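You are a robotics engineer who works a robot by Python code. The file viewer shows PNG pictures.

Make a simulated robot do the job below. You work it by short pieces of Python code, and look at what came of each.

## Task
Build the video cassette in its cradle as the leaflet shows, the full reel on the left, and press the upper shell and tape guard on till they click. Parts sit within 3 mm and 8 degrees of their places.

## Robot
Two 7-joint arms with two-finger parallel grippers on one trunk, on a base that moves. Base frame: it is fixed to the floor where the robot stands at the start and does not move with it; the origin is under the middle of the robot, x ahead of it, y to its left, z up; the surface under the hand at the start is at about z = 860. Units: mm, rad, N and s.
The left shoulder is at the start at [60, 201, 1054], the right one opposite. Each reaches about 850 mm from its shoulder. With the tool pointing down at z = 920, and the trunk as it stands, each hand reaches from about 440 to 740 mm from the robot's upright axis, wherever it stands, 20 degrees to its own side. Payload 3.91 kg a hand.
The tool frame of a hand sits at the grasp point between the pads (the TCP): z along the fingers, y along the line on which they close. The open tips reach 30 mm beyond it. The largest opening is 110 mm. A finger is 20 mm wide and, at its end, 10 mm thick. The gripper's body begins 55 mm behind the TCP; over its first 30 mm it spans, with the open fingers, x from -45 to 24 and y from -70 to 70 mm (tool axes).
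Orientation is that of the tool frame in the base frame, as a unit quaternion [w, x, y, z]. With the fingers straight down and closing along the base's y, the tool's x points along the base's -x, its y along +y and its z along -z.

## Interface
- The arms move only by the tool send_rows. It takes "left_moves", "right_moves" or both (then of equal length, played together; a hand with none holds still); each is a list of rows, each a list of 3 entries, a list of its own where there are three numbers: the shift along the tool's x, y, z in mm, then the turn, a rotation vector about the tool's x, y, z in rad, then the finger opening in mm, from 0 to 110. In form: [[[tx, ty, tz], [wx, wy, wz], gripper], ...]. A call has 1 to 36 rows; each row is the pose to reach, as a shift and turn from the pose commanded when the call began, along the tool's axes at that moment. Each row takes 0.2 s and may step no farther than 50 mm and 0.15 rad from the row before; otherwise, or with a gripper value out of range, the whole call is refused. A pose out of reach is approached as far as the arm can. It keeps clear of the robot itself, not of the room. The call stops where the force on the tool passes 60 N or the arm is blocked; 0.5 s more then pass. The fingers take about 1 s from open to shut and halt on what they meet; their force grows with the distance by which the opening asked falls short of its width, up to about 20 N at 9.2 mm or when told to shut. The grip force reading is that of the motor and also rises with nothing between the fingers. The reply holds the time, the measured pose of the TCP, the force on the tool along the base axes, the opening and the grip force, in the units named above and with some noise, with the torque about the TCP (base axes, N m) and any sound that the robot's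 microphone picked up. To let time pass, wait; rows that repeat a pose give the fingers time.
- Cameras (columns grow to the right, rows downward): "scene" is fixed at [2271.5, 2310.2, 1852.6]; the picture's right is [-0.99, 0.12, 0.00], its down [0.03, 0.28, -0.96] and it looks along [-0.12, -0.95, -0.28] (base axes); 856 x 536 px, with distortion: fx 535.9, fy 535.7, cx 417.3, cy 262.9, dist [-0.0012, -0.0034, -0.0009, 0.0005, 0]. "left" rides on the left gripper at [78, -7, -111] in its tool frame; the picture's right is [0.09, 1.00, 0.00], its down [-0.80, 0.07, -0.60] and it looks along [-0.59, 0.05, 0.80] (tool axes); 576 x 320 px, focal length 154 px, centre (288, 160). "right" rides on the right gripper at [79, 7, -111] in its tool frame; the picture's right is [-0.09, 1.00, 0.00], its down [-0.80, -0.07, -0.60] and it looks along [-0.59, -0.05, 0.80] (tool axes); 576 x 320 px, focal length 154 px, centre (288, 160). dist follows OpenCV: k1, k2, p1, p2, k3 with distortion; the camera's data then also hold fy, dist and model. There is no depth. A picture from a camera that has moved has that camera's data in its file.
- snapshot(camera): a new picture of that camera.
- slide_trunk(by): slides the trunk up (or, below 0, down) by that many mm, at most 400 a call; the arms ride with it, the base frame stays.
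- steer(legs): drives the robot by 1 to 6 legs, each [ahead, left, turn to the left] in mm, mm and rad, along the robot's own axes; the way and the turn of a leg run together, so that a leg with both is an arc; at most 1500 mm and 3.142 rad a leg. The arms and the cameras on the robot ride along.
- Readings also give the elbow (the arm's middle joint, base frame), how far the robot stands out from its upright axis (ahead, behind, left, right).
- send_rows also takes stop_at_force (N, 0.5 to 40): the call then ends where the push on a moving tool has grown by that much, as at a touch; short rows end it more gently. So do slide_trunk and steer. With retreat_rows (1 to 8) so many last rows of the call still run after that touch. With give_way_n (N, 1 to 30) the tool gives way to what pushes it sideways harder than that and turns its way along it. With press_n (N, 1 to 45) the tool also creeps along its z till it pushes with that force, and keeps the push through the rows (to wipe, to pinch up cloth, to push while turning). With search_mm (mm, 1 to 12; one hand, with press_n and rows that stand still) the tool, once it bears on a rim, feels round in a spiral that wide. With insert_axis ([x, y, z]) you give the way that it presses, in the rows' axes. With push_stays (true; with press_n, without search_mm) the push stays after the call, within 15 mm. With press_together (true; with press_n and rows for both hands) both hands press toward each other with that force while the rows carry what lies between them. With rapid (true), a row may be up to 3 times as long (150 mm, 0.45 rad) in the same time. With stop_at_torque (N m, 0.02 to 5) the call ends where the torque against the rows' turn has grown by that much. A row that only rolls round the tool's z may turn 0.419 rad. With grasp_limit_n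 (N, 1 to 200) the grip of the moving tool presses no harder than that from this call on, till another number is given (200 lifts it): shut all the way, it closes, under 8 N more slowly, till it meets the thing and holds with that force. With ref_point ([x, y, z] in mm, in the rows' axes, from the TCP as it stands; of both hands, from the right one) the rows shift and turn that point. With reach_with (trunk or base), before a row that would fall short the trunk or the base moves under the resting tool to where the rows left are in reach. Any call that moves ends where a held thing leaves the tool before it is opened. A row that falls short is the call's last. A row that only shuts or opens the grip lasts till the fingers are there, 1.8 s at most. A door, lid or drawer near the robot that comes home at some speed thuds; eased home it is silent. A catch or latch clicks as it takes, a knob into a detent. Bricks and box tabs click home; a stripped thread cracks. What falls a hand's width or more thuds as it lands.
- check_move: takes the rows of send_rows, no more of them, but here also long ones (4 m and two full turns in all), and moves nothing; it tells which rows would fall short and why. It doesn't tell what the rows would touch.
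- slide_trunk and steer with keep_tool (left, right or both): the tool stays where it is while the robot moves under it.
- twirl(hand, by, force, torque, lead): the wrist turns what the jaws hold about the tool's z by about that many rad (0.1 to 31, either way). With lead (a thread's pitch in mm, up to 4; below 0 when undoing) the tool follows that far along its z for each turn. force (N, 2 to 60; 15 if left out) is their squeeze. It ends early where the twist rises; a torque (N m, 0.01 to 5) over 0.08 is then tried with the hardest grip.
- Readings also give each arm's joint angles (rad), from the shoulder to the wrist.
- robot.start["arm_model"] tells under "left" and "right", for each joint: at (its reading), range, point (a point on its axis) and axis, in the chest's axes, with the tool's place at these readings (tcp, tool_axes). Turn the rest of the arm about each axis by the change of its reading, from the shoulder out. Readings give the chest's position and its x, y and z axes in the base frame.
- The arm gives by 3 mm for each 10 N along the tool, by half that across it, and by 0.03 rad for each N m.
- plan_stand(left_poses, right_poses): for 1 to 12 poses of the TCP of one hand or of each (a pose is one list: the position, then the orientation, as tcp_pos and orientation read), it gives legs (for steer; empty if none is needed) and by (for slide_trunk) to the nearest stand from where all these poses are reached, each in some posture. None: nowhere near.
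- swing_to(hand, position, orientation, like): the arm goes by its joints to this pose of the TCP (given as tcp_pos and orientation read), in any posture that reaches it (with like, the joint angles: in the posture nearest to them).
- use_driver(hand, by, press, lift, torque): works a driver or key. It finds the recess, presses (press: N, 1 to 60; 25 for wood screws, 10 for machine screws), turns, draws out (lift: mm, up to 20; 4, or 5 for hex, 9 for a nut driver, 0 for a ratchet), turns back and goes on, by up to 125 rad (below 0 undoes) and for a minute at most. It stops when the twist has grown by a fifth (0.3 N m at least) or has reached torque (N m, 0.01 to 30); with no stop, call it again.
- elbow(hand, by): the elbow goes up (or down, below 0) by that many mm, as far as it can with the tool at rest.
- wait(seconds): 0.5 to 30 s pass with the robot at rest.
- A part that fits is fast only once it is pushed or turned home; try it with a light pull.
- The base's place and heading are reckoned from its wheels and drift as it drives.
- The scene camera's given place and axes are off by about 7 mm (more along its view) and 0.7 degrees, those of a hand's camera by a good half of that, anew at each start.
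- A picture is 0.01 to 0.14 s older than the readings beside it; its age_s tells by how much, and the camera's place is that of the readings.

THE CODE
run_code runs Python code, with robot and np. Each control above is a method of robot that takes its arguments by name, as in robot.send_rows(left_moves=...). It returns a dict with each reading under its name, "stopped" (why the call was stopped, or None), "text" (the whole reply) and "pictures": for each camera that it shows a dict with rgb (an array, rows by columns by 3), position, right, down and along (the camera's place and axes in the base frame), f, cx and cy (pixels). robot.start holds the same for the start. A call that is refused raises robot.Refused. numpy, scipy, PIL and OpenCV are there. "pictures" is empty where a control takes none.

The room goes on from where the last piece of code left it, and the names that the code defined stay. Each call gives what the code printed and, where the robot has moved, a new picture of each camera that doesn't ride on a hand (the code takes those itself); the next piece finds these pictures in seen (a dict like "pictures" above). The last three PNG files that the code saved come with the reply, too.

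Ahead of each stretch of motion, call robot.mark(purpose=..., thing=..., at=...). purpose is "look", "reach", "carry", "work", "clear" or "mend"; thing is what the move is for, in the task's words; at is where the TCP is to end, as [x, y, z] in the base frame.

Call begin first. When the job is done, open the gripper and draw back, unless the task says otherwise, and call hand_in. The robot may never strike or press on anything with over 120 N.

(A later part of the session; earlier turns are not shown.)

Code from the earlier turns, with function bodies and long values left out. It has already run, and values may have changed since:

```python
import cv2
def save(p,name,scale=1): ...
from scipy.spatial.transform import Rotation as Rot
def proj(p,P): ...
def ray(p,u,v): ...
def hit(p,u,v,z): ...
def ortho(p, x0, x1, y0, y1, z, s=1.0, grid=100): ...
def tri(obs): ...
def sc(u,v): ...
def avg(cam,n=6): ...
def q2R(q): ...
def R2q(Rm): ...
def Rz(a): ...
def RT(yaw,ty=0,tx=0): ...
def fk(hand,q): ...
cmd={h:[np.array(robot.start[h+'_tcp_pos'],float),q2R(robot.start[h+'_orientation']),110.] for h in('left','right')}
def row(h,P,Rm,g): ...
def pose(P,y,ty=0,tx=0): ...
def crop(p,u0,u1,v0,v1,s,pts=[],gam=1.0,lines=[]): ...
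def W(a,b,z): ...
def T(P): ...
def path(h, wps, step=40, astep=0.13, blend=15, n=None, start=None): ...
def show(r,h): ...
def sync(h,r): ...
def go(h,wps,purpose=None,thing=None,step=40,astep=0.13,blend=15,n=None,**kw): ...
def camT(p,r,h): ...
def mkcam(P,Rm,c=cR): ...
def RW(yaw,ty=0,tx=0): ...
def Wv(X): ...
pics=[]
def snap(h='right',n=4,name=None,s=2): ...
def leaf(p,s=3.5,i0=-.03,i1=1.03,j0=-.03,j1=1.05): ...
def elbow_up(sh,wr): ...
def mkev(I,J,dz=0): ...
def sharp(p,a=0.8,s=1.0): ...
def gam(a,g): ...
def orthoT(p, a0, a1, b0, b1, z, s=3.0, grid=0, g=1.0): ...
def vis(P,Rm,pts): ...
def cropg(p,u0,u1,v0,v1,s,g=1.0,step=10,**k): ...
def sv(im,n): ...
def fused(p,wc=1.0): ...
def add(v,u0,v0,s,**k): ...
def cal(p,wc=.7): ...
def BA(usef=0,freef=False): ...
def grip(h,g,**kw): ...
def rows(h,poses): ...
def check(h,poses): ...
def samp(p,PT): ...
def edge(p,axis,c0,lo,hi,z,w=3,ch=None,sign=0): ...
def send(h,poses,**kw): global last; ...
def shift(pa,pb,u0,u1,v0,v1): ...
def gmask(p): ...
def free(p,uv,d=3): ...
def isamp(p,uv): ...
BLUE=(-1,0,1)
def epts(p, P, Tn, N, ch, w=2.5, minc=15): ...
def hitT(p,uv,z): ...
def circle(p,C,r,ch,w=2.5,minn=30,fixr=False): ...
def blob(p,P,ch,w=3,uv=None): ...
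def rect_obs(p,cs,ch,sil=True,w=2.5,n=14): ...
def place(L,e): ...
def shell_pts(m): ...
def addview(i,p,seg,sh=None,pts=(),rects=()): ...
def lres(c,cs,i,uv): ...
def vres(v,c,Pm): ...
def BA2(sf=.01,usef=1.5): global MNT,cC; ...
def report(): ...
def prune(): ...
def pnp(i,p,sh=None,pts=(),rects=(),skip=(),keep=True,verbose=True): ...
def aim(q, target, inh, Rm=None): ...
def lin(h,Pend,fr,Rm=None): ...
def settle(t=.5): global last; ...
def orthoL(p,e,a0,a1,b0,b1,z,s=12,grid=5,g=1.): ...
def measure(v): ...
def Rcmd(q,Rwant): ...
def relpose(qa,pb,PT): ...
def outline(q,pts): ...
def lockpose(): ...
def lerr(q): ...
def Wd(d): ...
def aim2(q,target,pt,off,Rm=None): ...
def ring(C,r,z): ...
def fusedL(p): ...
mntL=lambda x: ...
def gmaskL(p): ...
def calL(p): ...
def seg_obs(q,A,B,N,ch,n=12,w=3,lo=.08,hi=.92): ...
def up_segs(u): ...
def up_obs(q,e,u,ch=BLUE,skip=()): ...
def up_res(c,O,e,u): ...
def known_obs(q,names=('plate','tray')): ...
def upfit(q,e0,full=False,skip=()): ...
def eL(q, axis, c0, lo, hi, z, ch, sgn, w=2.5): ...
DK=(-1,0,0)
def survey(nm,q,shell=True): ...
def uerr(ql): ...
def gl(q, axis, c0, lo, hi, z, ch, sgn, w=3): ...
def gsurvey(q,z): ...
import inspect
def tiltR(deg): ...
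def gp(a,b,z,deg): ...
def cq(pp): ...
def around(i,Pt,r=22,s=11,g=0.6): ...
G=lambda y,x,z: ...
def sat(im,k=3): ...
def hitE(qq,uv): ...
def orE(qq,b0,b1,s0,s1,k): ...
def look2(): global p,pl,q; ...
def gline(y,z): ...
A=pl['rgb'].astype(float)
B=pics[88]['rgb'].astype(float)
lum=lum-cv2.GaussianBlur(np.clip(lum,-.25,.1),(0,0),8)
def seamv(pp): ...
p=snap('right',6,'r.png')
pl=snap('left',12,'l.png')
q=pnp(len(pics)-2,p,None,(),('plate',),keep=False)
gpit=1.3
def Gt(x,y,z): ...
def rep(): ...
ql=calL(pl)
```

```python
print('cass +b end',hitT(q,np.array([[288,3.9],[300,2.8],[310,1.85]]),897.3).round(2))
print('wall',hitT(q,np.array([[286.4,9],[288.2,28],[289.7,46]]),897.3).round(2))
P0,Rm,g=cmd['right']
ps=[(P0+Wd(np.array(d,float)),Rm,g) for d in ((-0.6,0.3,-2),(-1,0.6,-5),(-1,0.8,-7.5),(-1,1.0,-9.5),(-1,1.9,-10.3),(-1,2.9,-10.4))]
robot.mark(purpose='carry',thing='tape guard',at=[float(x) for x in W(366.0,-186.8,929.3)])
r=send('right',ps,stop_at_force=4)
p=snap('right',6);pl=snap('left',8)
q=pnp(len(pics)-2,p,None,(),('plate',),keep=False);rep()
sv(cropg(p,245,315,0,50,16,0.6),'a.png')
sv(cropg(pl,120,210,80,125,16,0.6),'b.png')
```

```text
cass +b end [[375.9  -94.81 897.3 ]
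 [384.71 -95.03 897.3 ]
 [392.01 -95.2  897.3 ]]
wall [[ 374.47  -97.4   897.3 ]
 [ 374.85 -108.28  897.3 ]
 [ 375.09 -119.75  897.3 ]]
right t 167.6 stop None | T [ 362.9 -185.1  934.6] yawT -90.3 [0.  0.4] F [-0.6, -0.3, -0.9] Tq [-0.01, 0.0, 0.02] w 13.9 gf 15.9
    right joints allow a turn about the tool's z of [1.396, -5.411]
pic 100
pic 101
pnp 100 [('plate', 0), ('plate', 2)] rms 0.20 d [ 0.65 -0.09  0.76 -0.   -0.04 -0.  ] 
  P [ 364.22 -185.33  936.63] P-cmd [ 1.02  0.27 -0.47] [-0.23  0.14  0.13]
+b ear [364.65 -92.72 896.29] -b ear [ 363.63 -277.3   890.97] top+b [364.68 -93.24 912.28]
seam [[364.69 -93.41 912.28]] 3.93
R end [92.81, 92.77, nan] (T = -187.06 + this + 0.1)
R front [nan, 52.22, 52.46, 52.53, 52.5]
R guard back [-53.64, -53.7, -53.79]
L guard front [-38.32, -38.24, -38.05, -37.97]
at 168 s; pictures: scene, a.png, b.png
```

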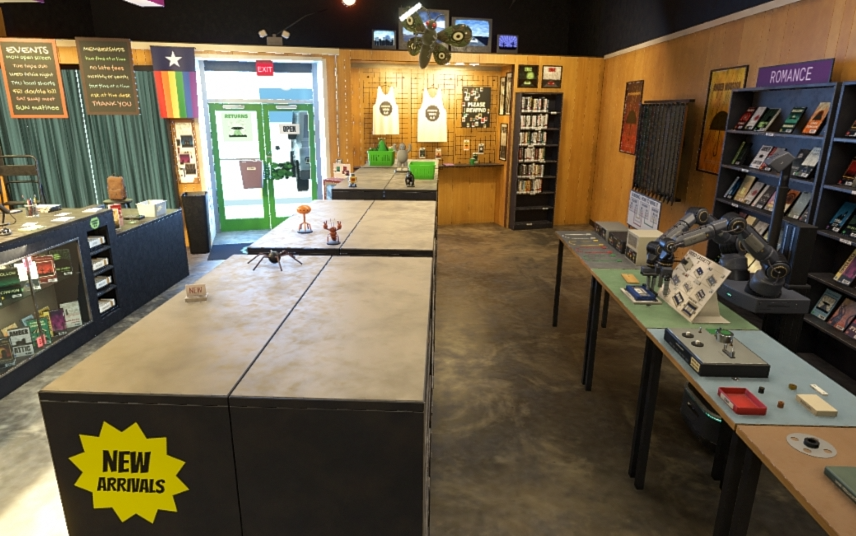

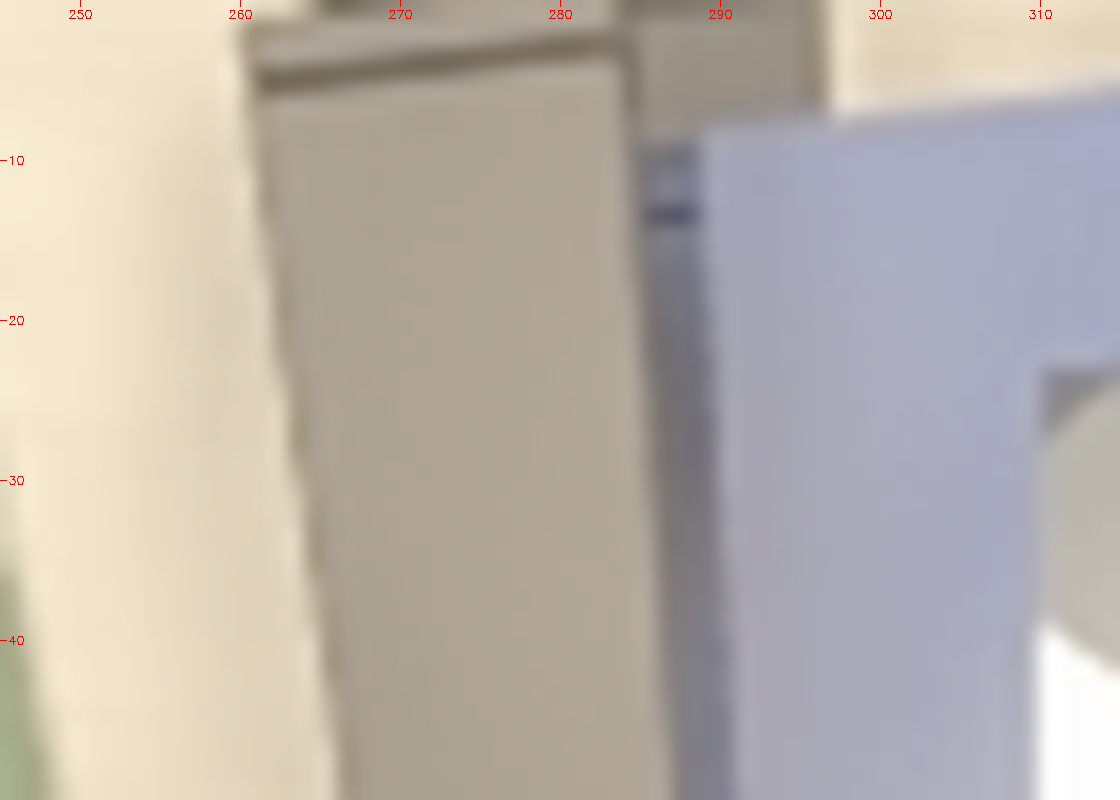

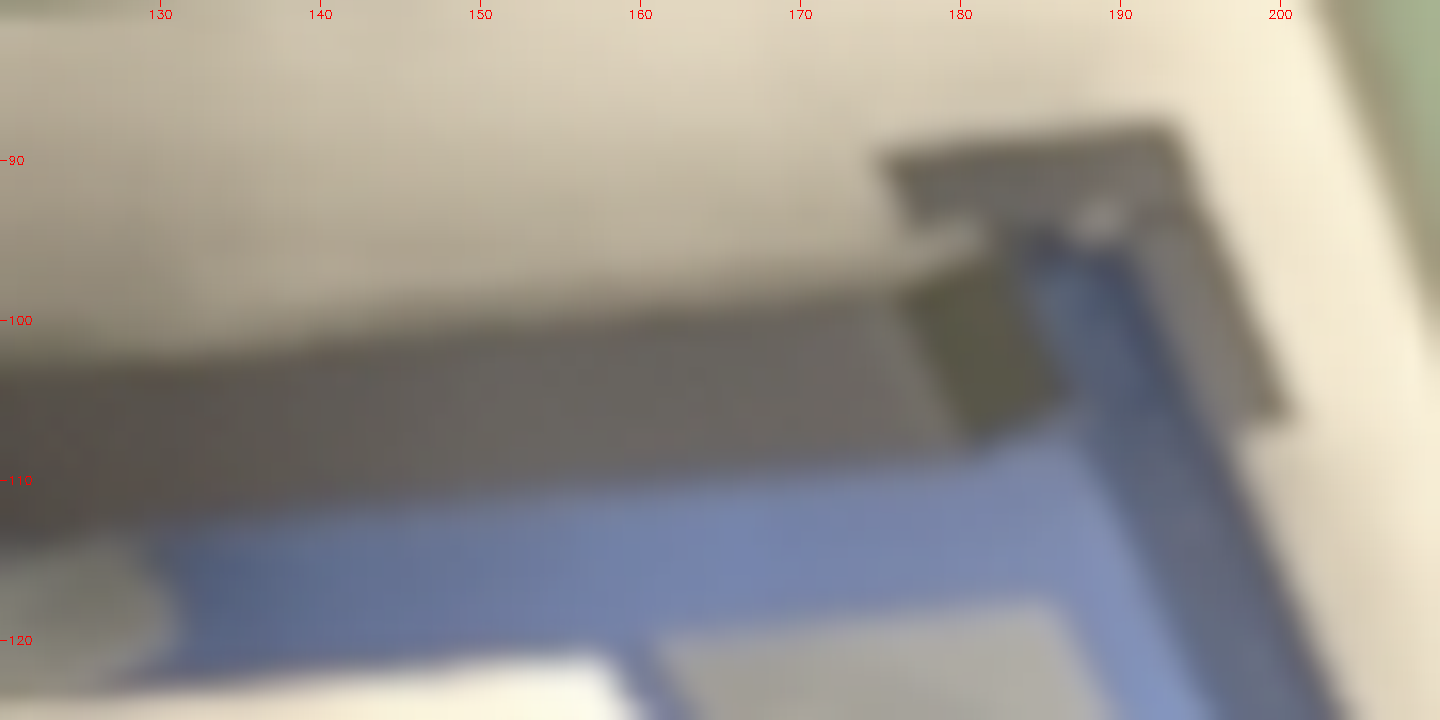

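```python
P0,Rm,g=cmd['right'];print(T(P0))
ps=[(P0+Wd(np.array(d,float)),tiltR(t),g) for d,t in (((0,0.15,-1.2),-0.1),((0,0.4,-3),0.5),((0.3,0.5,-4.8),1.0),((0.9,0.4,-6.4),1.15),((1.4,0.3,-7.5),1.15))]
robot.mark(purpose='carry',thing='tape guard',at=[float(x) for x in ps[-1][0]])
r=send('right',ps,stop_at_force=4)
p=snap('right',6);pl=snap('left',8)
q=pnp(len(pics)-2,p,None,(),('plate',),keep=False);rep()
sv(cropg(p,245,325,0,150,7,0.6),'a.png')
sv(cropg(pl,60,210,80,135,10,0.6),'b.png')
```

```text
[ 363.2 -185.6  937.1]
right t 169.0 stop None | T [ 363.9 -184.3  928.1] yawT -90.3 [-0.1 -1.1] F [-0.2, 0.3, 0.0] Tq [0.0, 0.02, 0.0] w 13.9 gf 16.3
    right joints allow a turn about the tool's z of [1.396, -5.411]
pic 102
pic 103
pnp 102 [('plate', 0), ('plate', 2)] rms 0.26 d [ 0.71 -0.09  1.12 -0.   -0.05 -0.01] 
  P [ 364.91 -184.89  929.47] P-cmd [ 0.31  0.41 -0.13] [ 0.01 -0.29  0.18]
+b ear [365.55 -93.33 886.82] -b ear [ 364.68 -277.98  886.13] top+b [365.47 -93.44 902.82]
seam [[365.48 -93.63 902.82]] 3.95
R end [nan, nan, nan] (T = -187.06 + this + 0.1)
R front [nan, 52.19, 52.54, 52.58, 52.68]
R guard back [-52.82, -52.89, -52.98]
L guard front [-37.37, -37.26, -37.23, -37.21]
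at 169 s; pictures: scene, a.png, b.png
```

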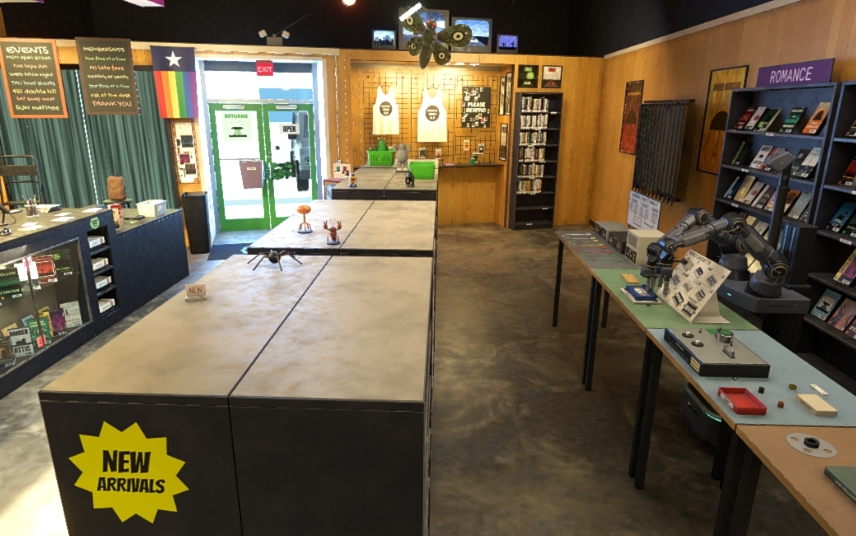

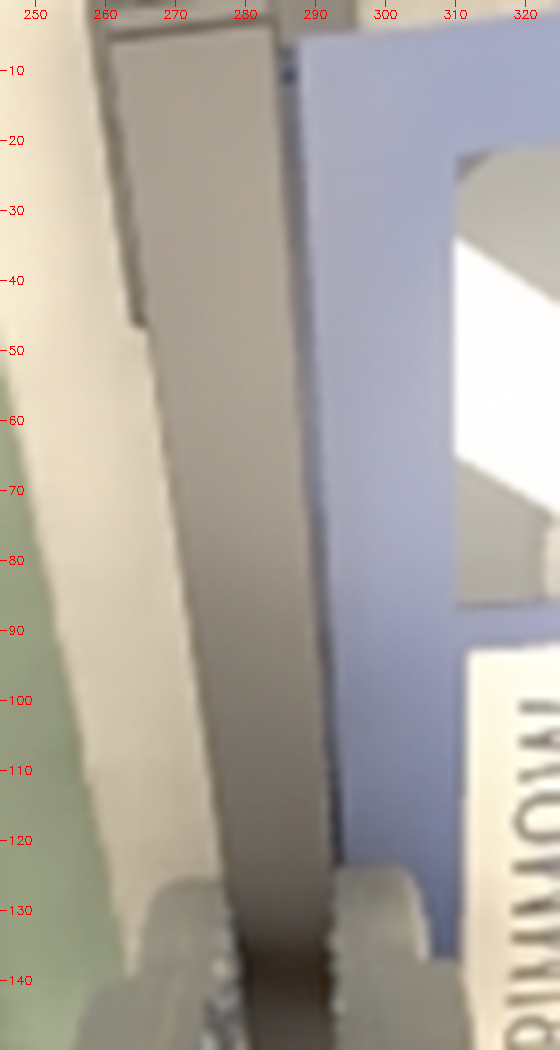

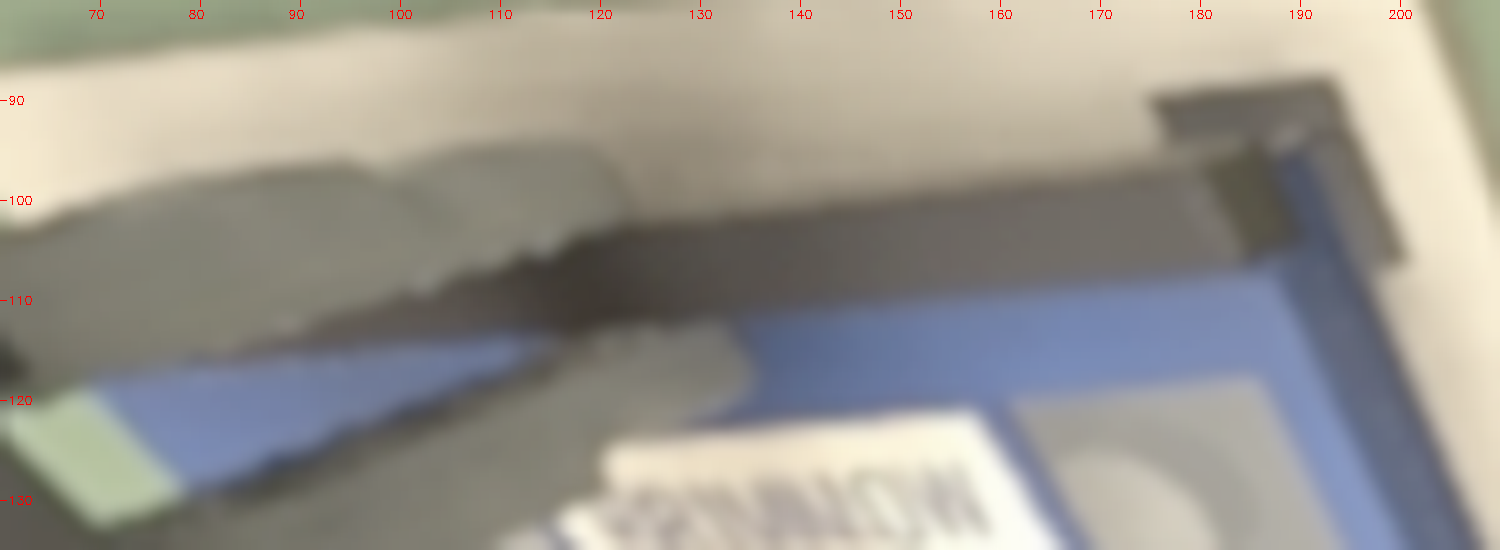

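```python
P0,Rm,g=cmd['right']
ps=[(P0+Wd(np.array(d,float)),Rm,g) for d in ((0.7,0,-0.4),(1.3,0,-0.7))]
robot.mark(purpose='carry',thing='tape guard',at=[float(x) for x in ps[-1][0]])
r=send('right',ps,stop_at_force=3)
p=snap('right',6);pl=snap('left',6)
q=pnp(len(pics)-2,p,None,(),('plate',),keep=False);rep()
sv(cropg(p,245,325,0,150,7,0.6),'a.png')
```

```text
right t 170.0 stop stopped in row 2 (right hand): the force on the tool changed by as much as was asked; the commanded pose now lies on the row's line, as far along as the tool got | T [ 365.4 -184.6  928.8] yawT -90.4 [ 0.  -1.2] F [0.1, -0.1, -0.1] Tq [0.02, -0.01, -0.01] w 13.9 gf 16.3
    right joints allow a turn about the tool's z of [1.396, -5.411]
    stopped in row 2 (right hand) the force on the tool changed by as much as was asked; the commanded pose now lies on the row's line, as far along as the tool got
pic 104
pic 105
pnp 104 [('plate', 0), ('plate', 2)] rms 0.29 d [ 0.46 -0.07  0.58 -0.   -0.03 -0.01] 
  P [ 366.11 -184.94  929.41] P-cmd [0.58 0.36 0.32] [-0.03 -0.22  0.06]
+b ear [366.9  -93.42 886.68] -b ear [ 365.64 -278.06  886.16] top+b [366.83 -93.51 902.68]
seam [[366.84 -93.7  902.68]] 3.95
R end [nan, nan, nan] (T = -187.06 + this + 0.1)
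R front [nan, 52.1, 52.44, 52.54, 52.64]
R guard back [-51.6, -51.64, -51.7]
L guard front [-36.15, -36.11, -35.98, -35.94]
at 170 s; pictures: scene, a.png
```

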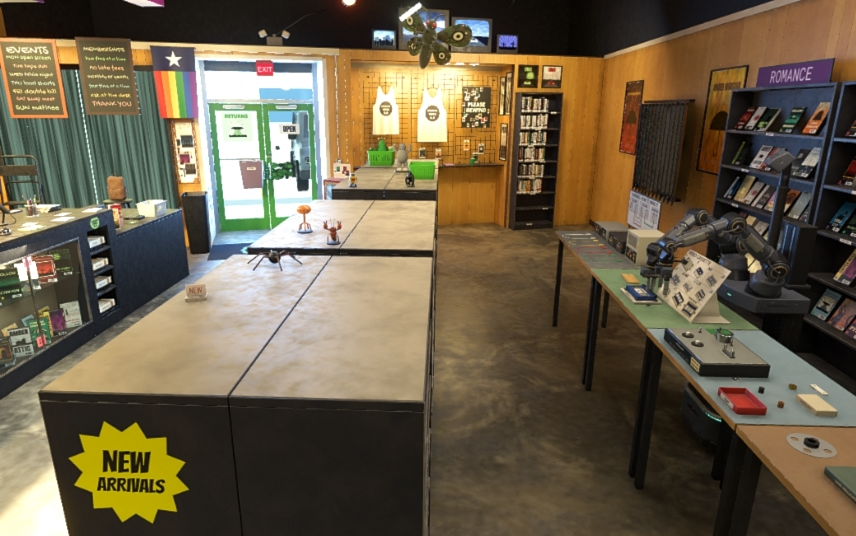

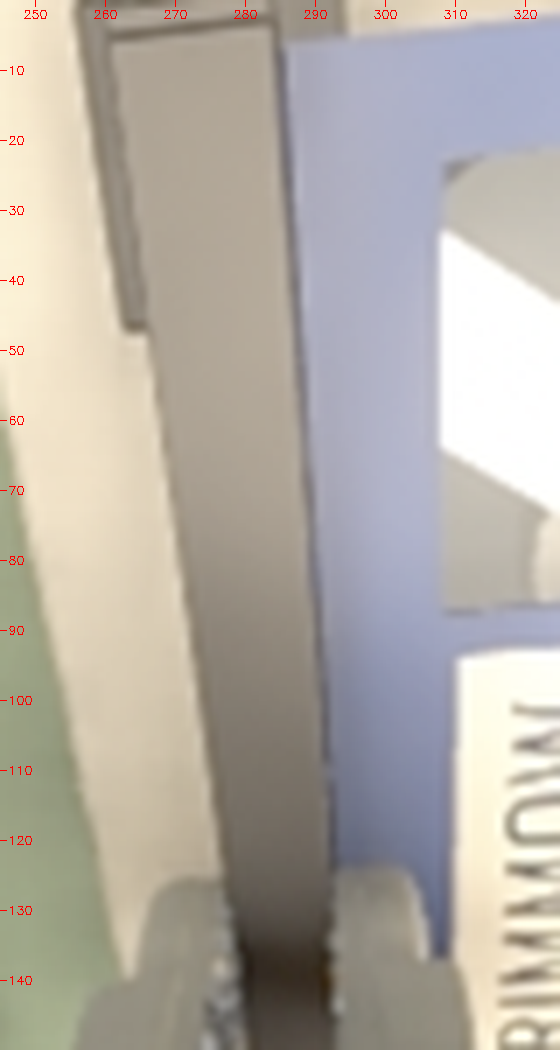

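```python
P0,Rm,g=cmd['right'];print(T(P0))
robot.mark(purpose='clear',thing='tape guard',at=[float(x) for x in P0+[0,0,7]])
r=grip('right',21.0)
r=send('right',[(P0+[0,0,3.5],tiltR(0.6),21.0),(P0+Wd(np.array([-1.0,-0.5,7])),tiltR(0),21.0)])
p=snap('right',6);pl=snap('left',8)
q=pnp(len(pics)-2,p,None,(),('plate',),keep=False)
sv(cropg(p,245,325,0,150,7,0.6),'a.png')
sv(cropg(pl,60,210,80,135,10,0.6),'b.png')
```

```text
[ 365.52380475 -185.3         929.08809762]
right t 170.8 stop None | T [ 365.3 -185.   928.7] yawT -90.3 [ 0.  -1.2] F [1.0, -0.9, 1.5] Tq [-0.01, -0.05, -0.01] w 21.0 gf 0.0
    left_mean force [0.34, -0.12, -0.18]
    right_mean force [0.09, 0.24, 0.41]
    right joints allow a turn about the tool's z of [1.396, -5.411]
right t 171.6 stop None | T [ 364.3 -185.   935.5] yawT -90.4 [ 0.  -0.3] F [-0.3, -0.2, -0.2] Tq [0.0, 0.0, 0.03] w 20.9 gf 0.1
    right joints allow a turn about the tool's z of [1.396, -5.411]
pic 106
pic 107
pnp 106 [('plate', 0), ('plate', 2)] rms 0.19 d [-0.39  0.06 -0.19  0.01  0.02 -0.  ] 
  P [ 364.55 -185.15  935.75] P-cmd [ 0.02  0.65 -0.34] [-0.29  0.    0.07]
at 172 s; pictures: scene, a.png, b.png
```

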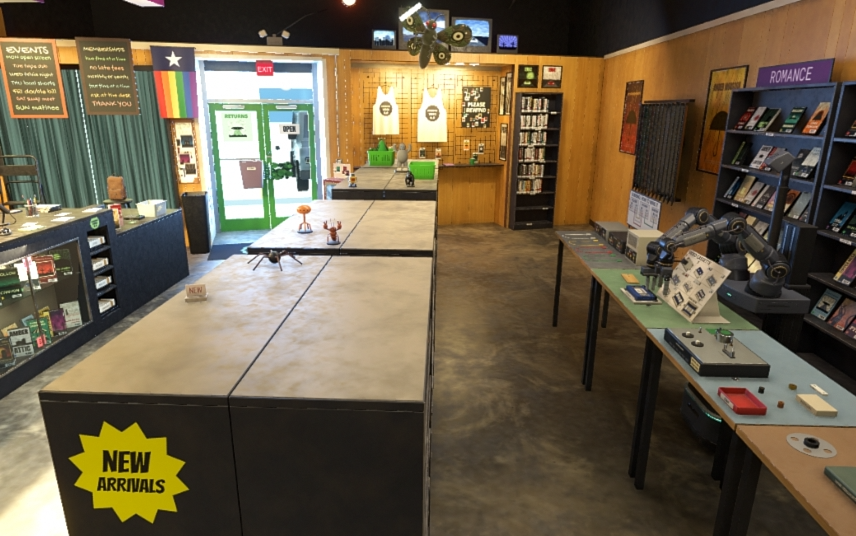

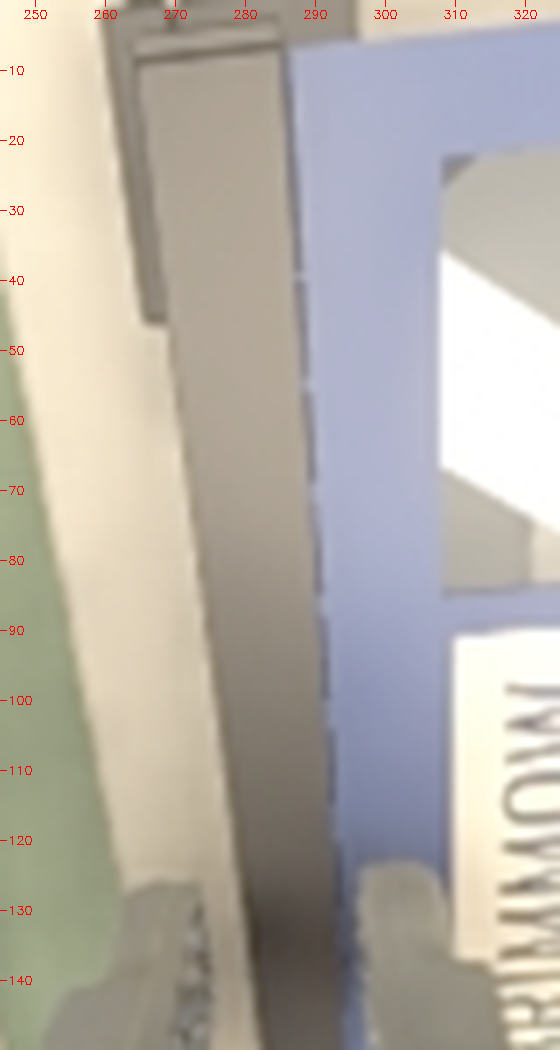

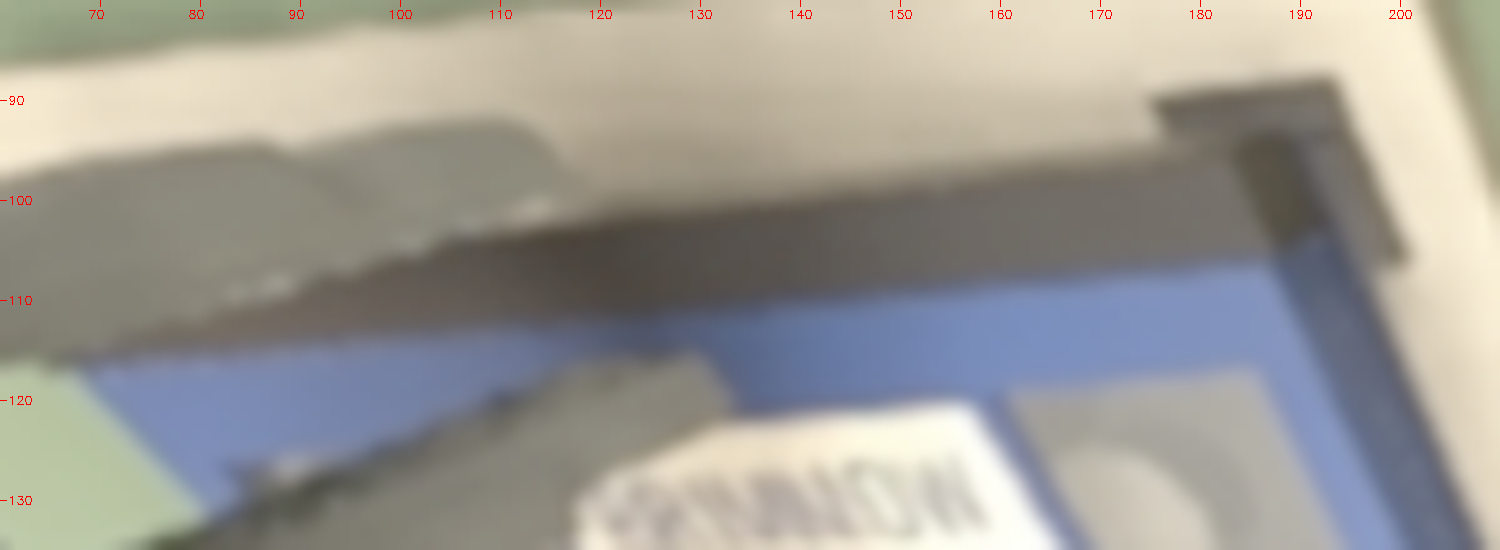

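```python
pB,plB,qB=p,pl,q
P0,Rm,g=cmd['right']
robot.mark(purpose='work',thing='tape guard',at=[float(x) for x in W(364.5,-185.8,928.3)])
r=grip('right',0.0)
ps=[(np.r_[P0[:2],z],Rm,0.0) for z in (933,930.5,929,927.5,926,924.5,923,922,921,920)]
r=send('right',ps,stop_at_force=24)
print([l for l in r['text'].split('\n') if 'heard' in l or 'sound' in l])
p=snap('right',6);pl=snap('left',8)
q=pnp(len(pics)-2,p,None,(),('plate',),keep=False)
sv(cropg(p,245,325,0,150,7,0.6),'a.png')
sv(np.vstack([cropg(x,60,210,80,135,10,0.6) for x in (plB,pl)]),'b.png')
```

```text
right t 172.5 stop None | T [ 364.2 -185.5  934.9] yawT -90.3 [ 0.2 -0.1] F [0.7, -0.5, -0.1] Tq [-0.02, 0.0, 0.01] w 0.5 gf 0.0
    left_mean force [0.14, -0.13, 0.32]
    right_mean force [0.19, -0.08, 0.03]
    right joints allow a turn about the tool's z of [1.396, -5.411]
right t 174.8 stop None | T [ 365.2 -185.   928.5] yawT -90.4 [ 0.1 -0.1] F [-5.4, 0.3, 18.7] Tq [-0.04, 0.11, 0.0] w 0.0 gf 0.0
    right joints allow a turn about the tool's z of [1.396, -5.411]
    heard snap
['heard: snap']
pic 108
pic 109
pnp 108 [('plate', 0), ('plate', 2)] rms 0.23 d [-0.45  0.07  0.19  0.01  0.01  0.  ] 
  P [ 364.62 -185.44  929.1 ] P-cmd [0.09 0.36 9.1 ] [0.02 0.08 0.09]
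at 175 s; pictures: scene, a.png, b.png
```

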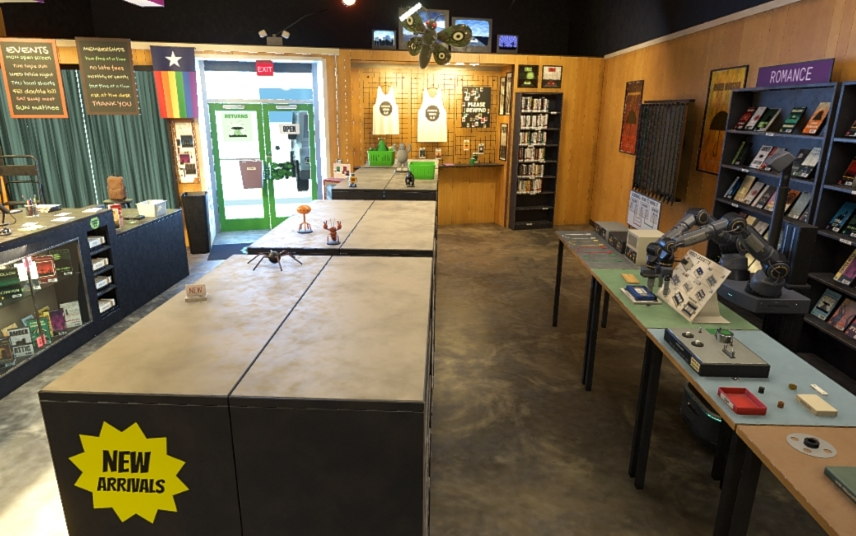

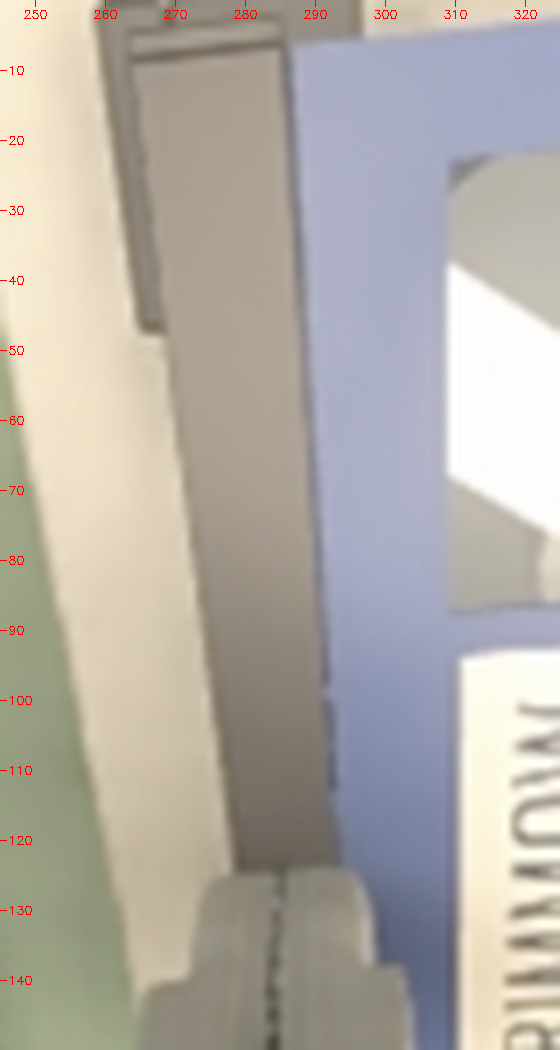

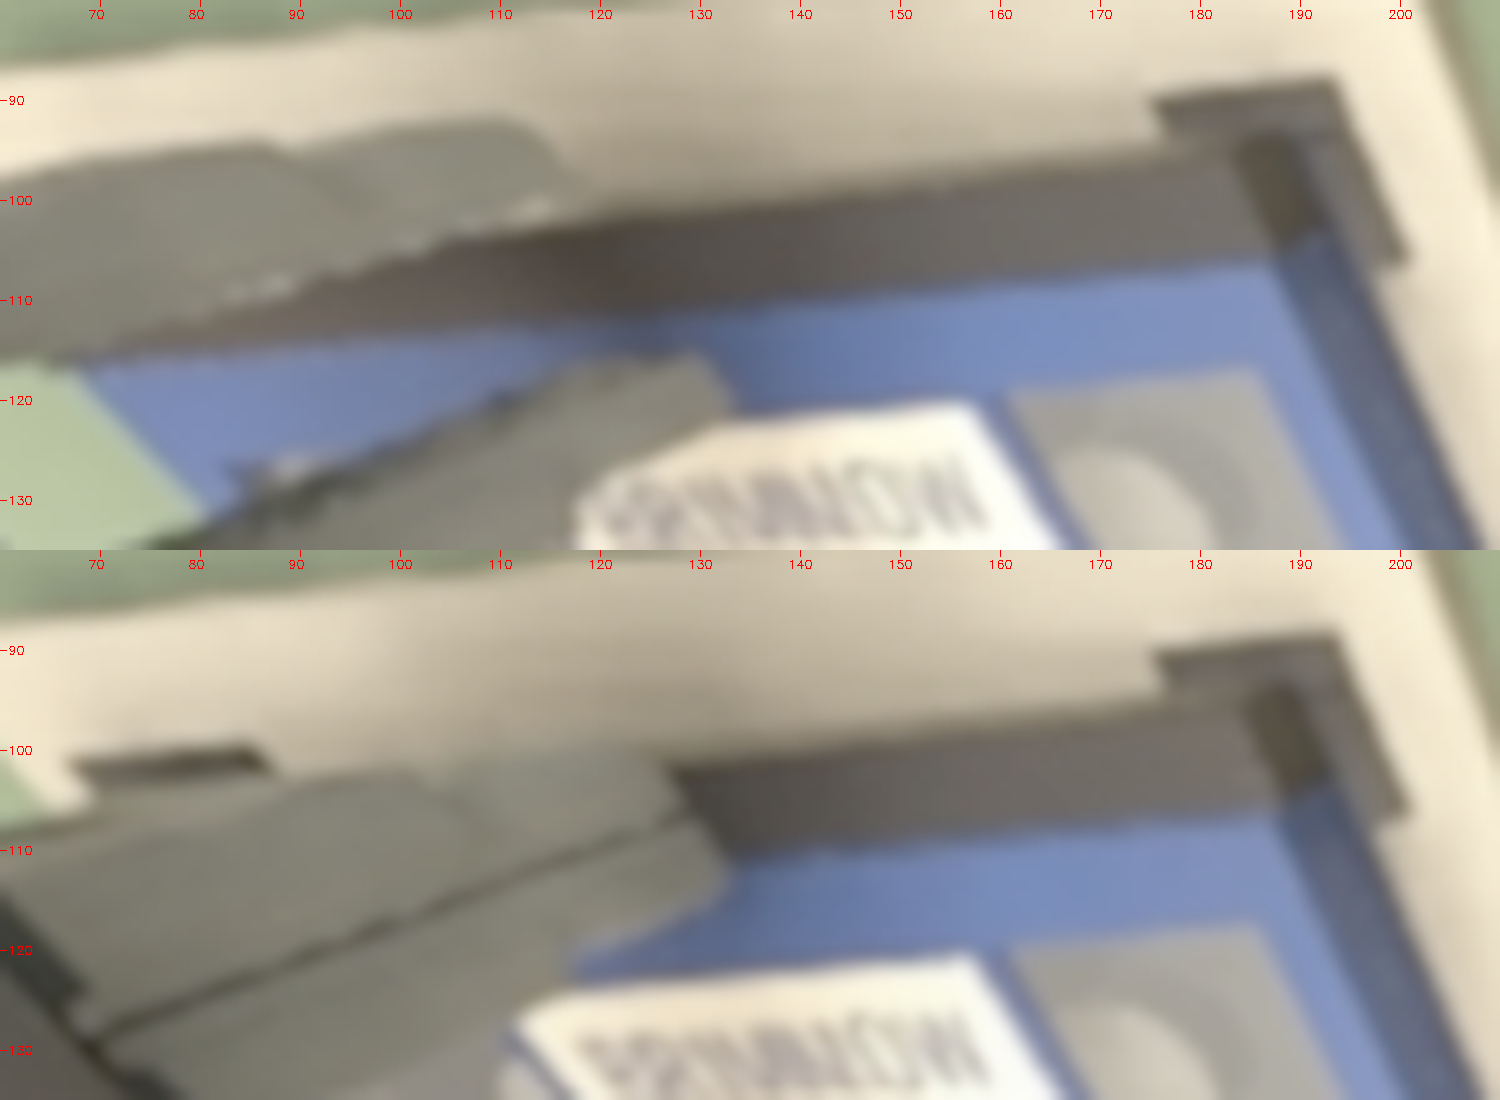

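```python
print('R front',[eL(q,'a',51.8,lo,lo+25,897.3,BLUE,1,3) for lo in (-40,-10,20,50)])
print('R guard back',[eL(q,'a',-52.2,lo,lo+15,897.3,DK,-1,3) for lo in (18,35,50)])
print('before',[eL(qB,'a',51.8,lo,lo+25,897.3,BLUE,1,3) for lo in (-40,-10,20,50)],[eL(qB,'a',-52.2,lo,lo+15,898.8,DK,-1,3) for lo in (18,35,50)])
for x in (plB,pl): print(x['rgb'][99,180:193,1])
```

```text
R front [51.29, 51.56, 51.67, 51.68]
R guard back [-52.32, -52.38, -52.45]
before [51.01, 51.38, 51.43, 51.46] [-52.43, -52.47, -52.52]
[66 66 67 64 56 46 40 39 38 36 36 42 52]
[66 66 66 67 66 53 41 38 37 36 34 37 47]
at 175 s; pictures: none, as the robot has not moved
```

```python
P0,Rm,g=cmd['right']
ps=[(W(364.5,-185.8,929),Rm,0.0),(W(366,-185.8,937),Rm,0.0),(W(378,-185.8,941),Rm,40.0),(W(394,-185.8,942),Rm,80.0),(W(406,-185.8,941),Rm,110.0),(W(410,-185.8,938),Rm,110.0),(W(410.3,-185.8,935),Rm,110.0)]
robot.mark(purpose='reach',thing='tape guard',at=[float(x) for x in W(413,-185.8,920)])
r=send('right',ps)
print(r['right_gripper_width'])
p=snap('right',6,'r.png');pl=snap('left',8)
q=pnp(len(pics)-2,p,None,(),('plate',),keep=False)
print('R front',[eL(q,'a',51.8,lo,lo+25,897.3,BLUE,1,3) for lo in (20,50)],'guard back',[eL(q,'a',-52.2,lo,lo+15,897.3,DK,-1,3) for lo in (18,35,50)])
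sv(cropg(pl,40,230,70,175,8,0.6),'b.png')
```

```text
right t 176.6 stop None | T [ 410.6 -185.7  934.7] yawT -90.5 [-0.2 -0.1] F [0.9, -0.1, -0.5] Tq [0.0, -0.03, 0.02] w 110.1 gf 0.1
    right joints allow a turn about the tool's z of [1.222, -5.236]
110.1
pic 110
pic 111
pnp 110 [('plate', 0), ('plate', 2)] rms 0.28 d [-0.21  0.04  0.29  0.    0.01  0.02] 
  P [ 410.08 -185.67  935.22] P-cmd [-0.22  0.13  0.22] [-0.16 -0.16  0.04]
R front [51.33, 51.5] guard back [-52.28, -52.29, -52.31]
at 177 s; pictures: scene, r.png, b.png
```

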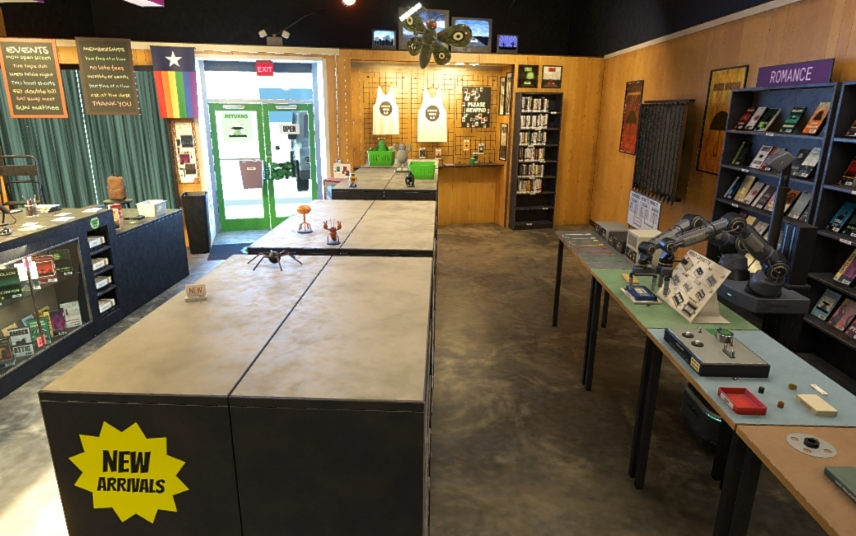

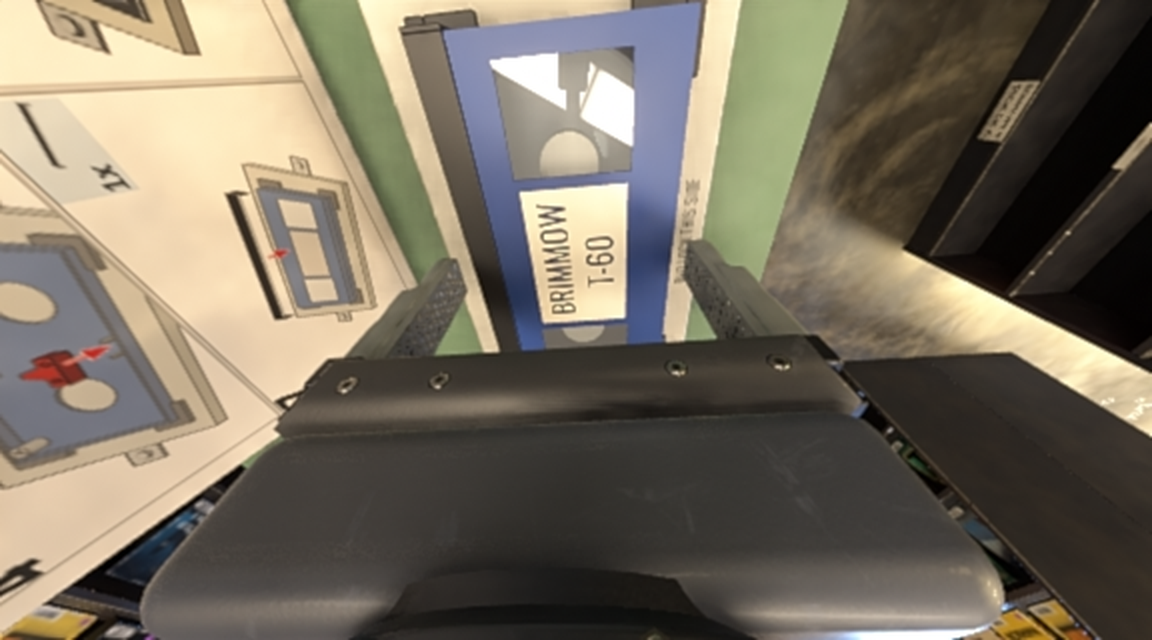

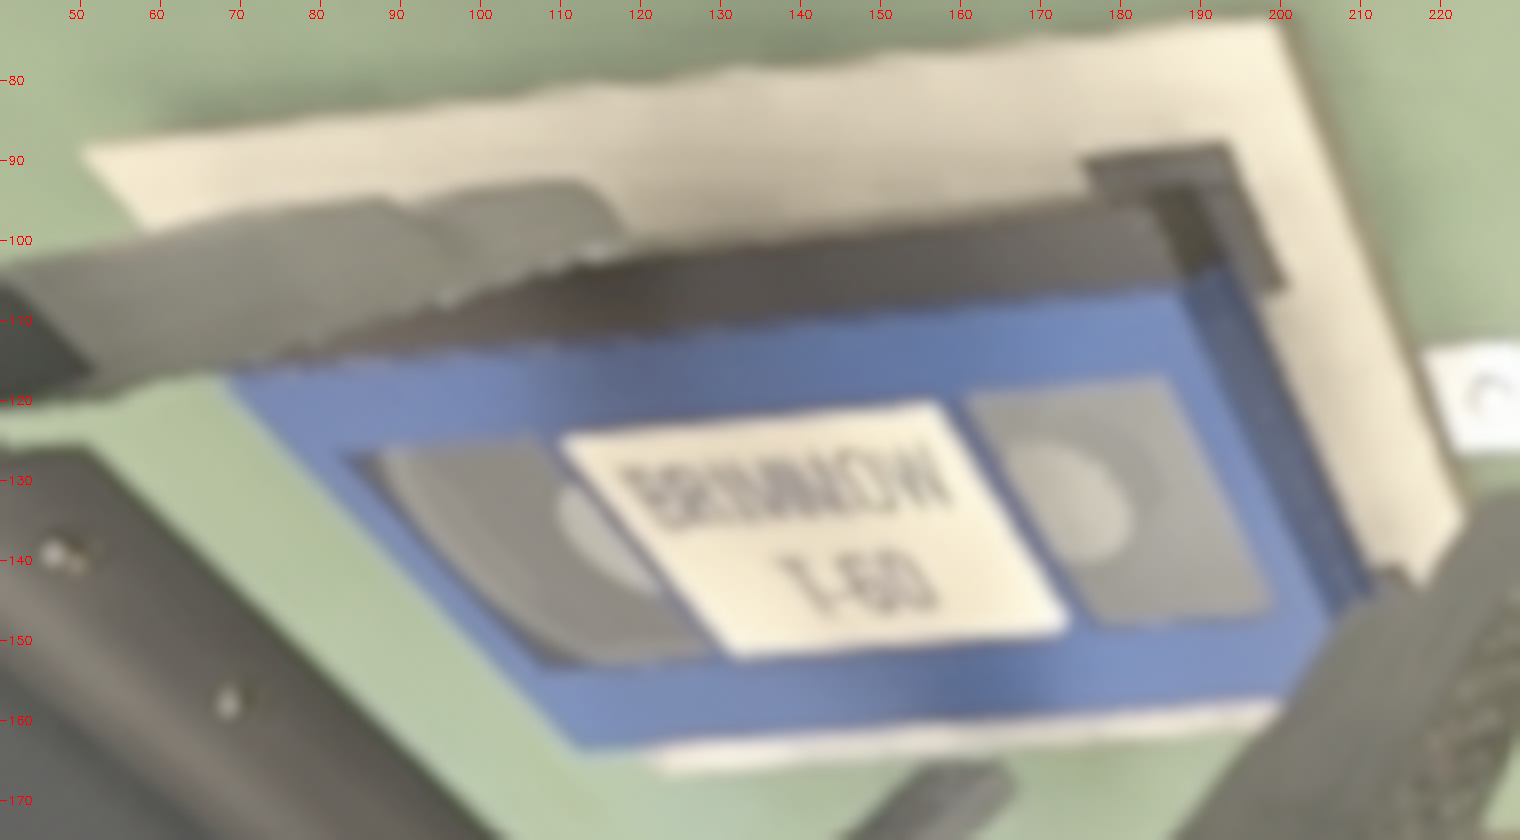

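```python
plC=pl
P0,Rm,g=cmd['right']
ps=[(W(a,-185.8,z),Rm,110.0) for a,z in ((410.3,931),(410.4,926.5),(411,922.5),(412.3,920.5),(413.3,920),(414,920),(414.5,920),(415,920))]
r=send('right',ps,stop_at_force=4)
plD=snap('left',8)
F=np.array(r['right_contact_force']);print(T(cmd['right'][0]))
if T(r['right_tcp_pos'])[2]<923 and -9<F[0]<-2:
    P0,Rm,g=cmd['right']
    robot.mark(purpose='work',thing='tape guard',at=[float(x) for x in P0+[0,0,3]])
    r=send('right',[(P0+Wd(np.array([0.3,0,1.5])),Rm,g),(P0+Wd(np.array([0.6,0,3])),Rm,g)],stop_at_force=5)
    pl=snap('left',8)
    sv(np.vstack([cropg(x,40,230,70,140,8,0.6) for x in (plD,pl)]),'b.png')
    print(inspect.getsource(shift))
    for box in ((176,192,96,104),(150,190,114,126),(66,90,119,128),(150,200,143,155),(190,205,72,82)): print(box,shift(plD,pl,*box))
```

```text
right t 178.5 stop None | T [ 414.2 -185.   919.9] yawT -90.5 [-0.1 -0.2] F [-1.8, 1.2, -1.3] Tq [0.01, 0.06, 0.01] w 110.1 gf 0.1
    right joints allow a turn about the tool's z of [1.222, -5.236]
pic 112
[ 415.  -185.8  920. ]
at 178 s; pictures: scene
```

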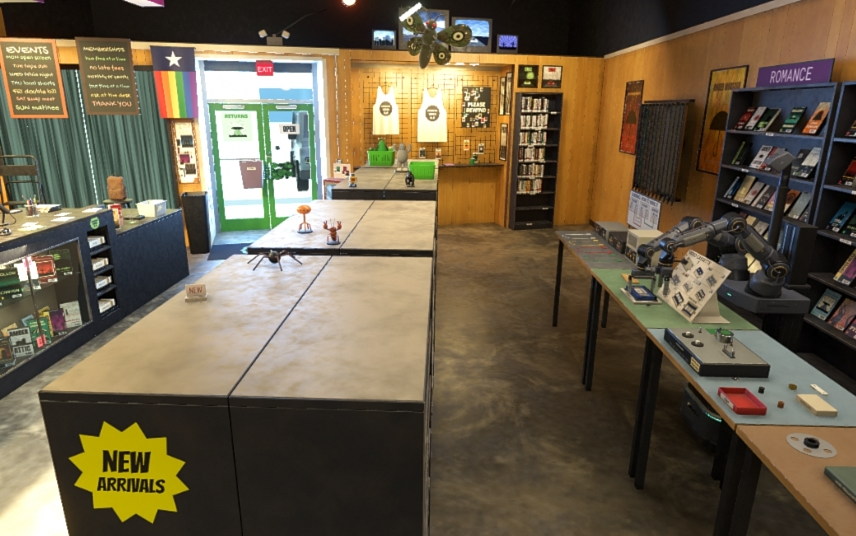

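```python
P0,Rm,g=cmd['right']
robot.mark(purpose='work',thing='tape guard',at=[float(x) for x in P0+Wd(np.array([1.4,0,2.5]))])
r=send('right',[(P0+Wd(np.array([0.8,0,0.7])),Rm,g),(P0+Wd(np.array([1.2,0,1.6])),Rm,g),(P0+Wd(np.array([1.4,0,2.5])),Rm,g)],stop_at_force=7)
pl=snap('left',8)
sv(np.vstack([cropg(x,40,230,70,135,8,0.6) for x in (plC,plD,pl)]),'b.png')
for box in ((178,190,97,104),(150,190,114,126),(66,90,119,128),(150,200,143,155),(190,205,70,82)): print(box,shift(plC,plD,*box),shift(plC,pl,*box))
```

```text
right t 179.6 stop None | T [ 413.9 -184.9  921.7] yawT -90.3 [ 0.3 -0.2] F [-5.4, 1.0, -1.1] Tq [0.03, 0.05, 0.01] w 110.1 gf 0.0
    right joints allow a turn about the tool's z of [1.222, -5.236]
pic 113
(178, 190, 97, 104) (array([0.87, 1.47]), 0.983) (array([-0.27,  1.33]), 0.988)
(150, 190, 114, 126) (array([0.41, 0.54]), 0.997) (array([0.01, 1.39]), 0.997)
(66, 90, 119, 128) None None
(150, 200, 143, 155) (array([0.41, 0.43]), 0.997) (array([0.24, 0.89]), 0.998)
(190, 205, 70, 82) (array([0.05, 0.06]), 0.999) (array([-0.02,  0.09]), 0.999)
at 180 s; pictures: scene, b.png
```

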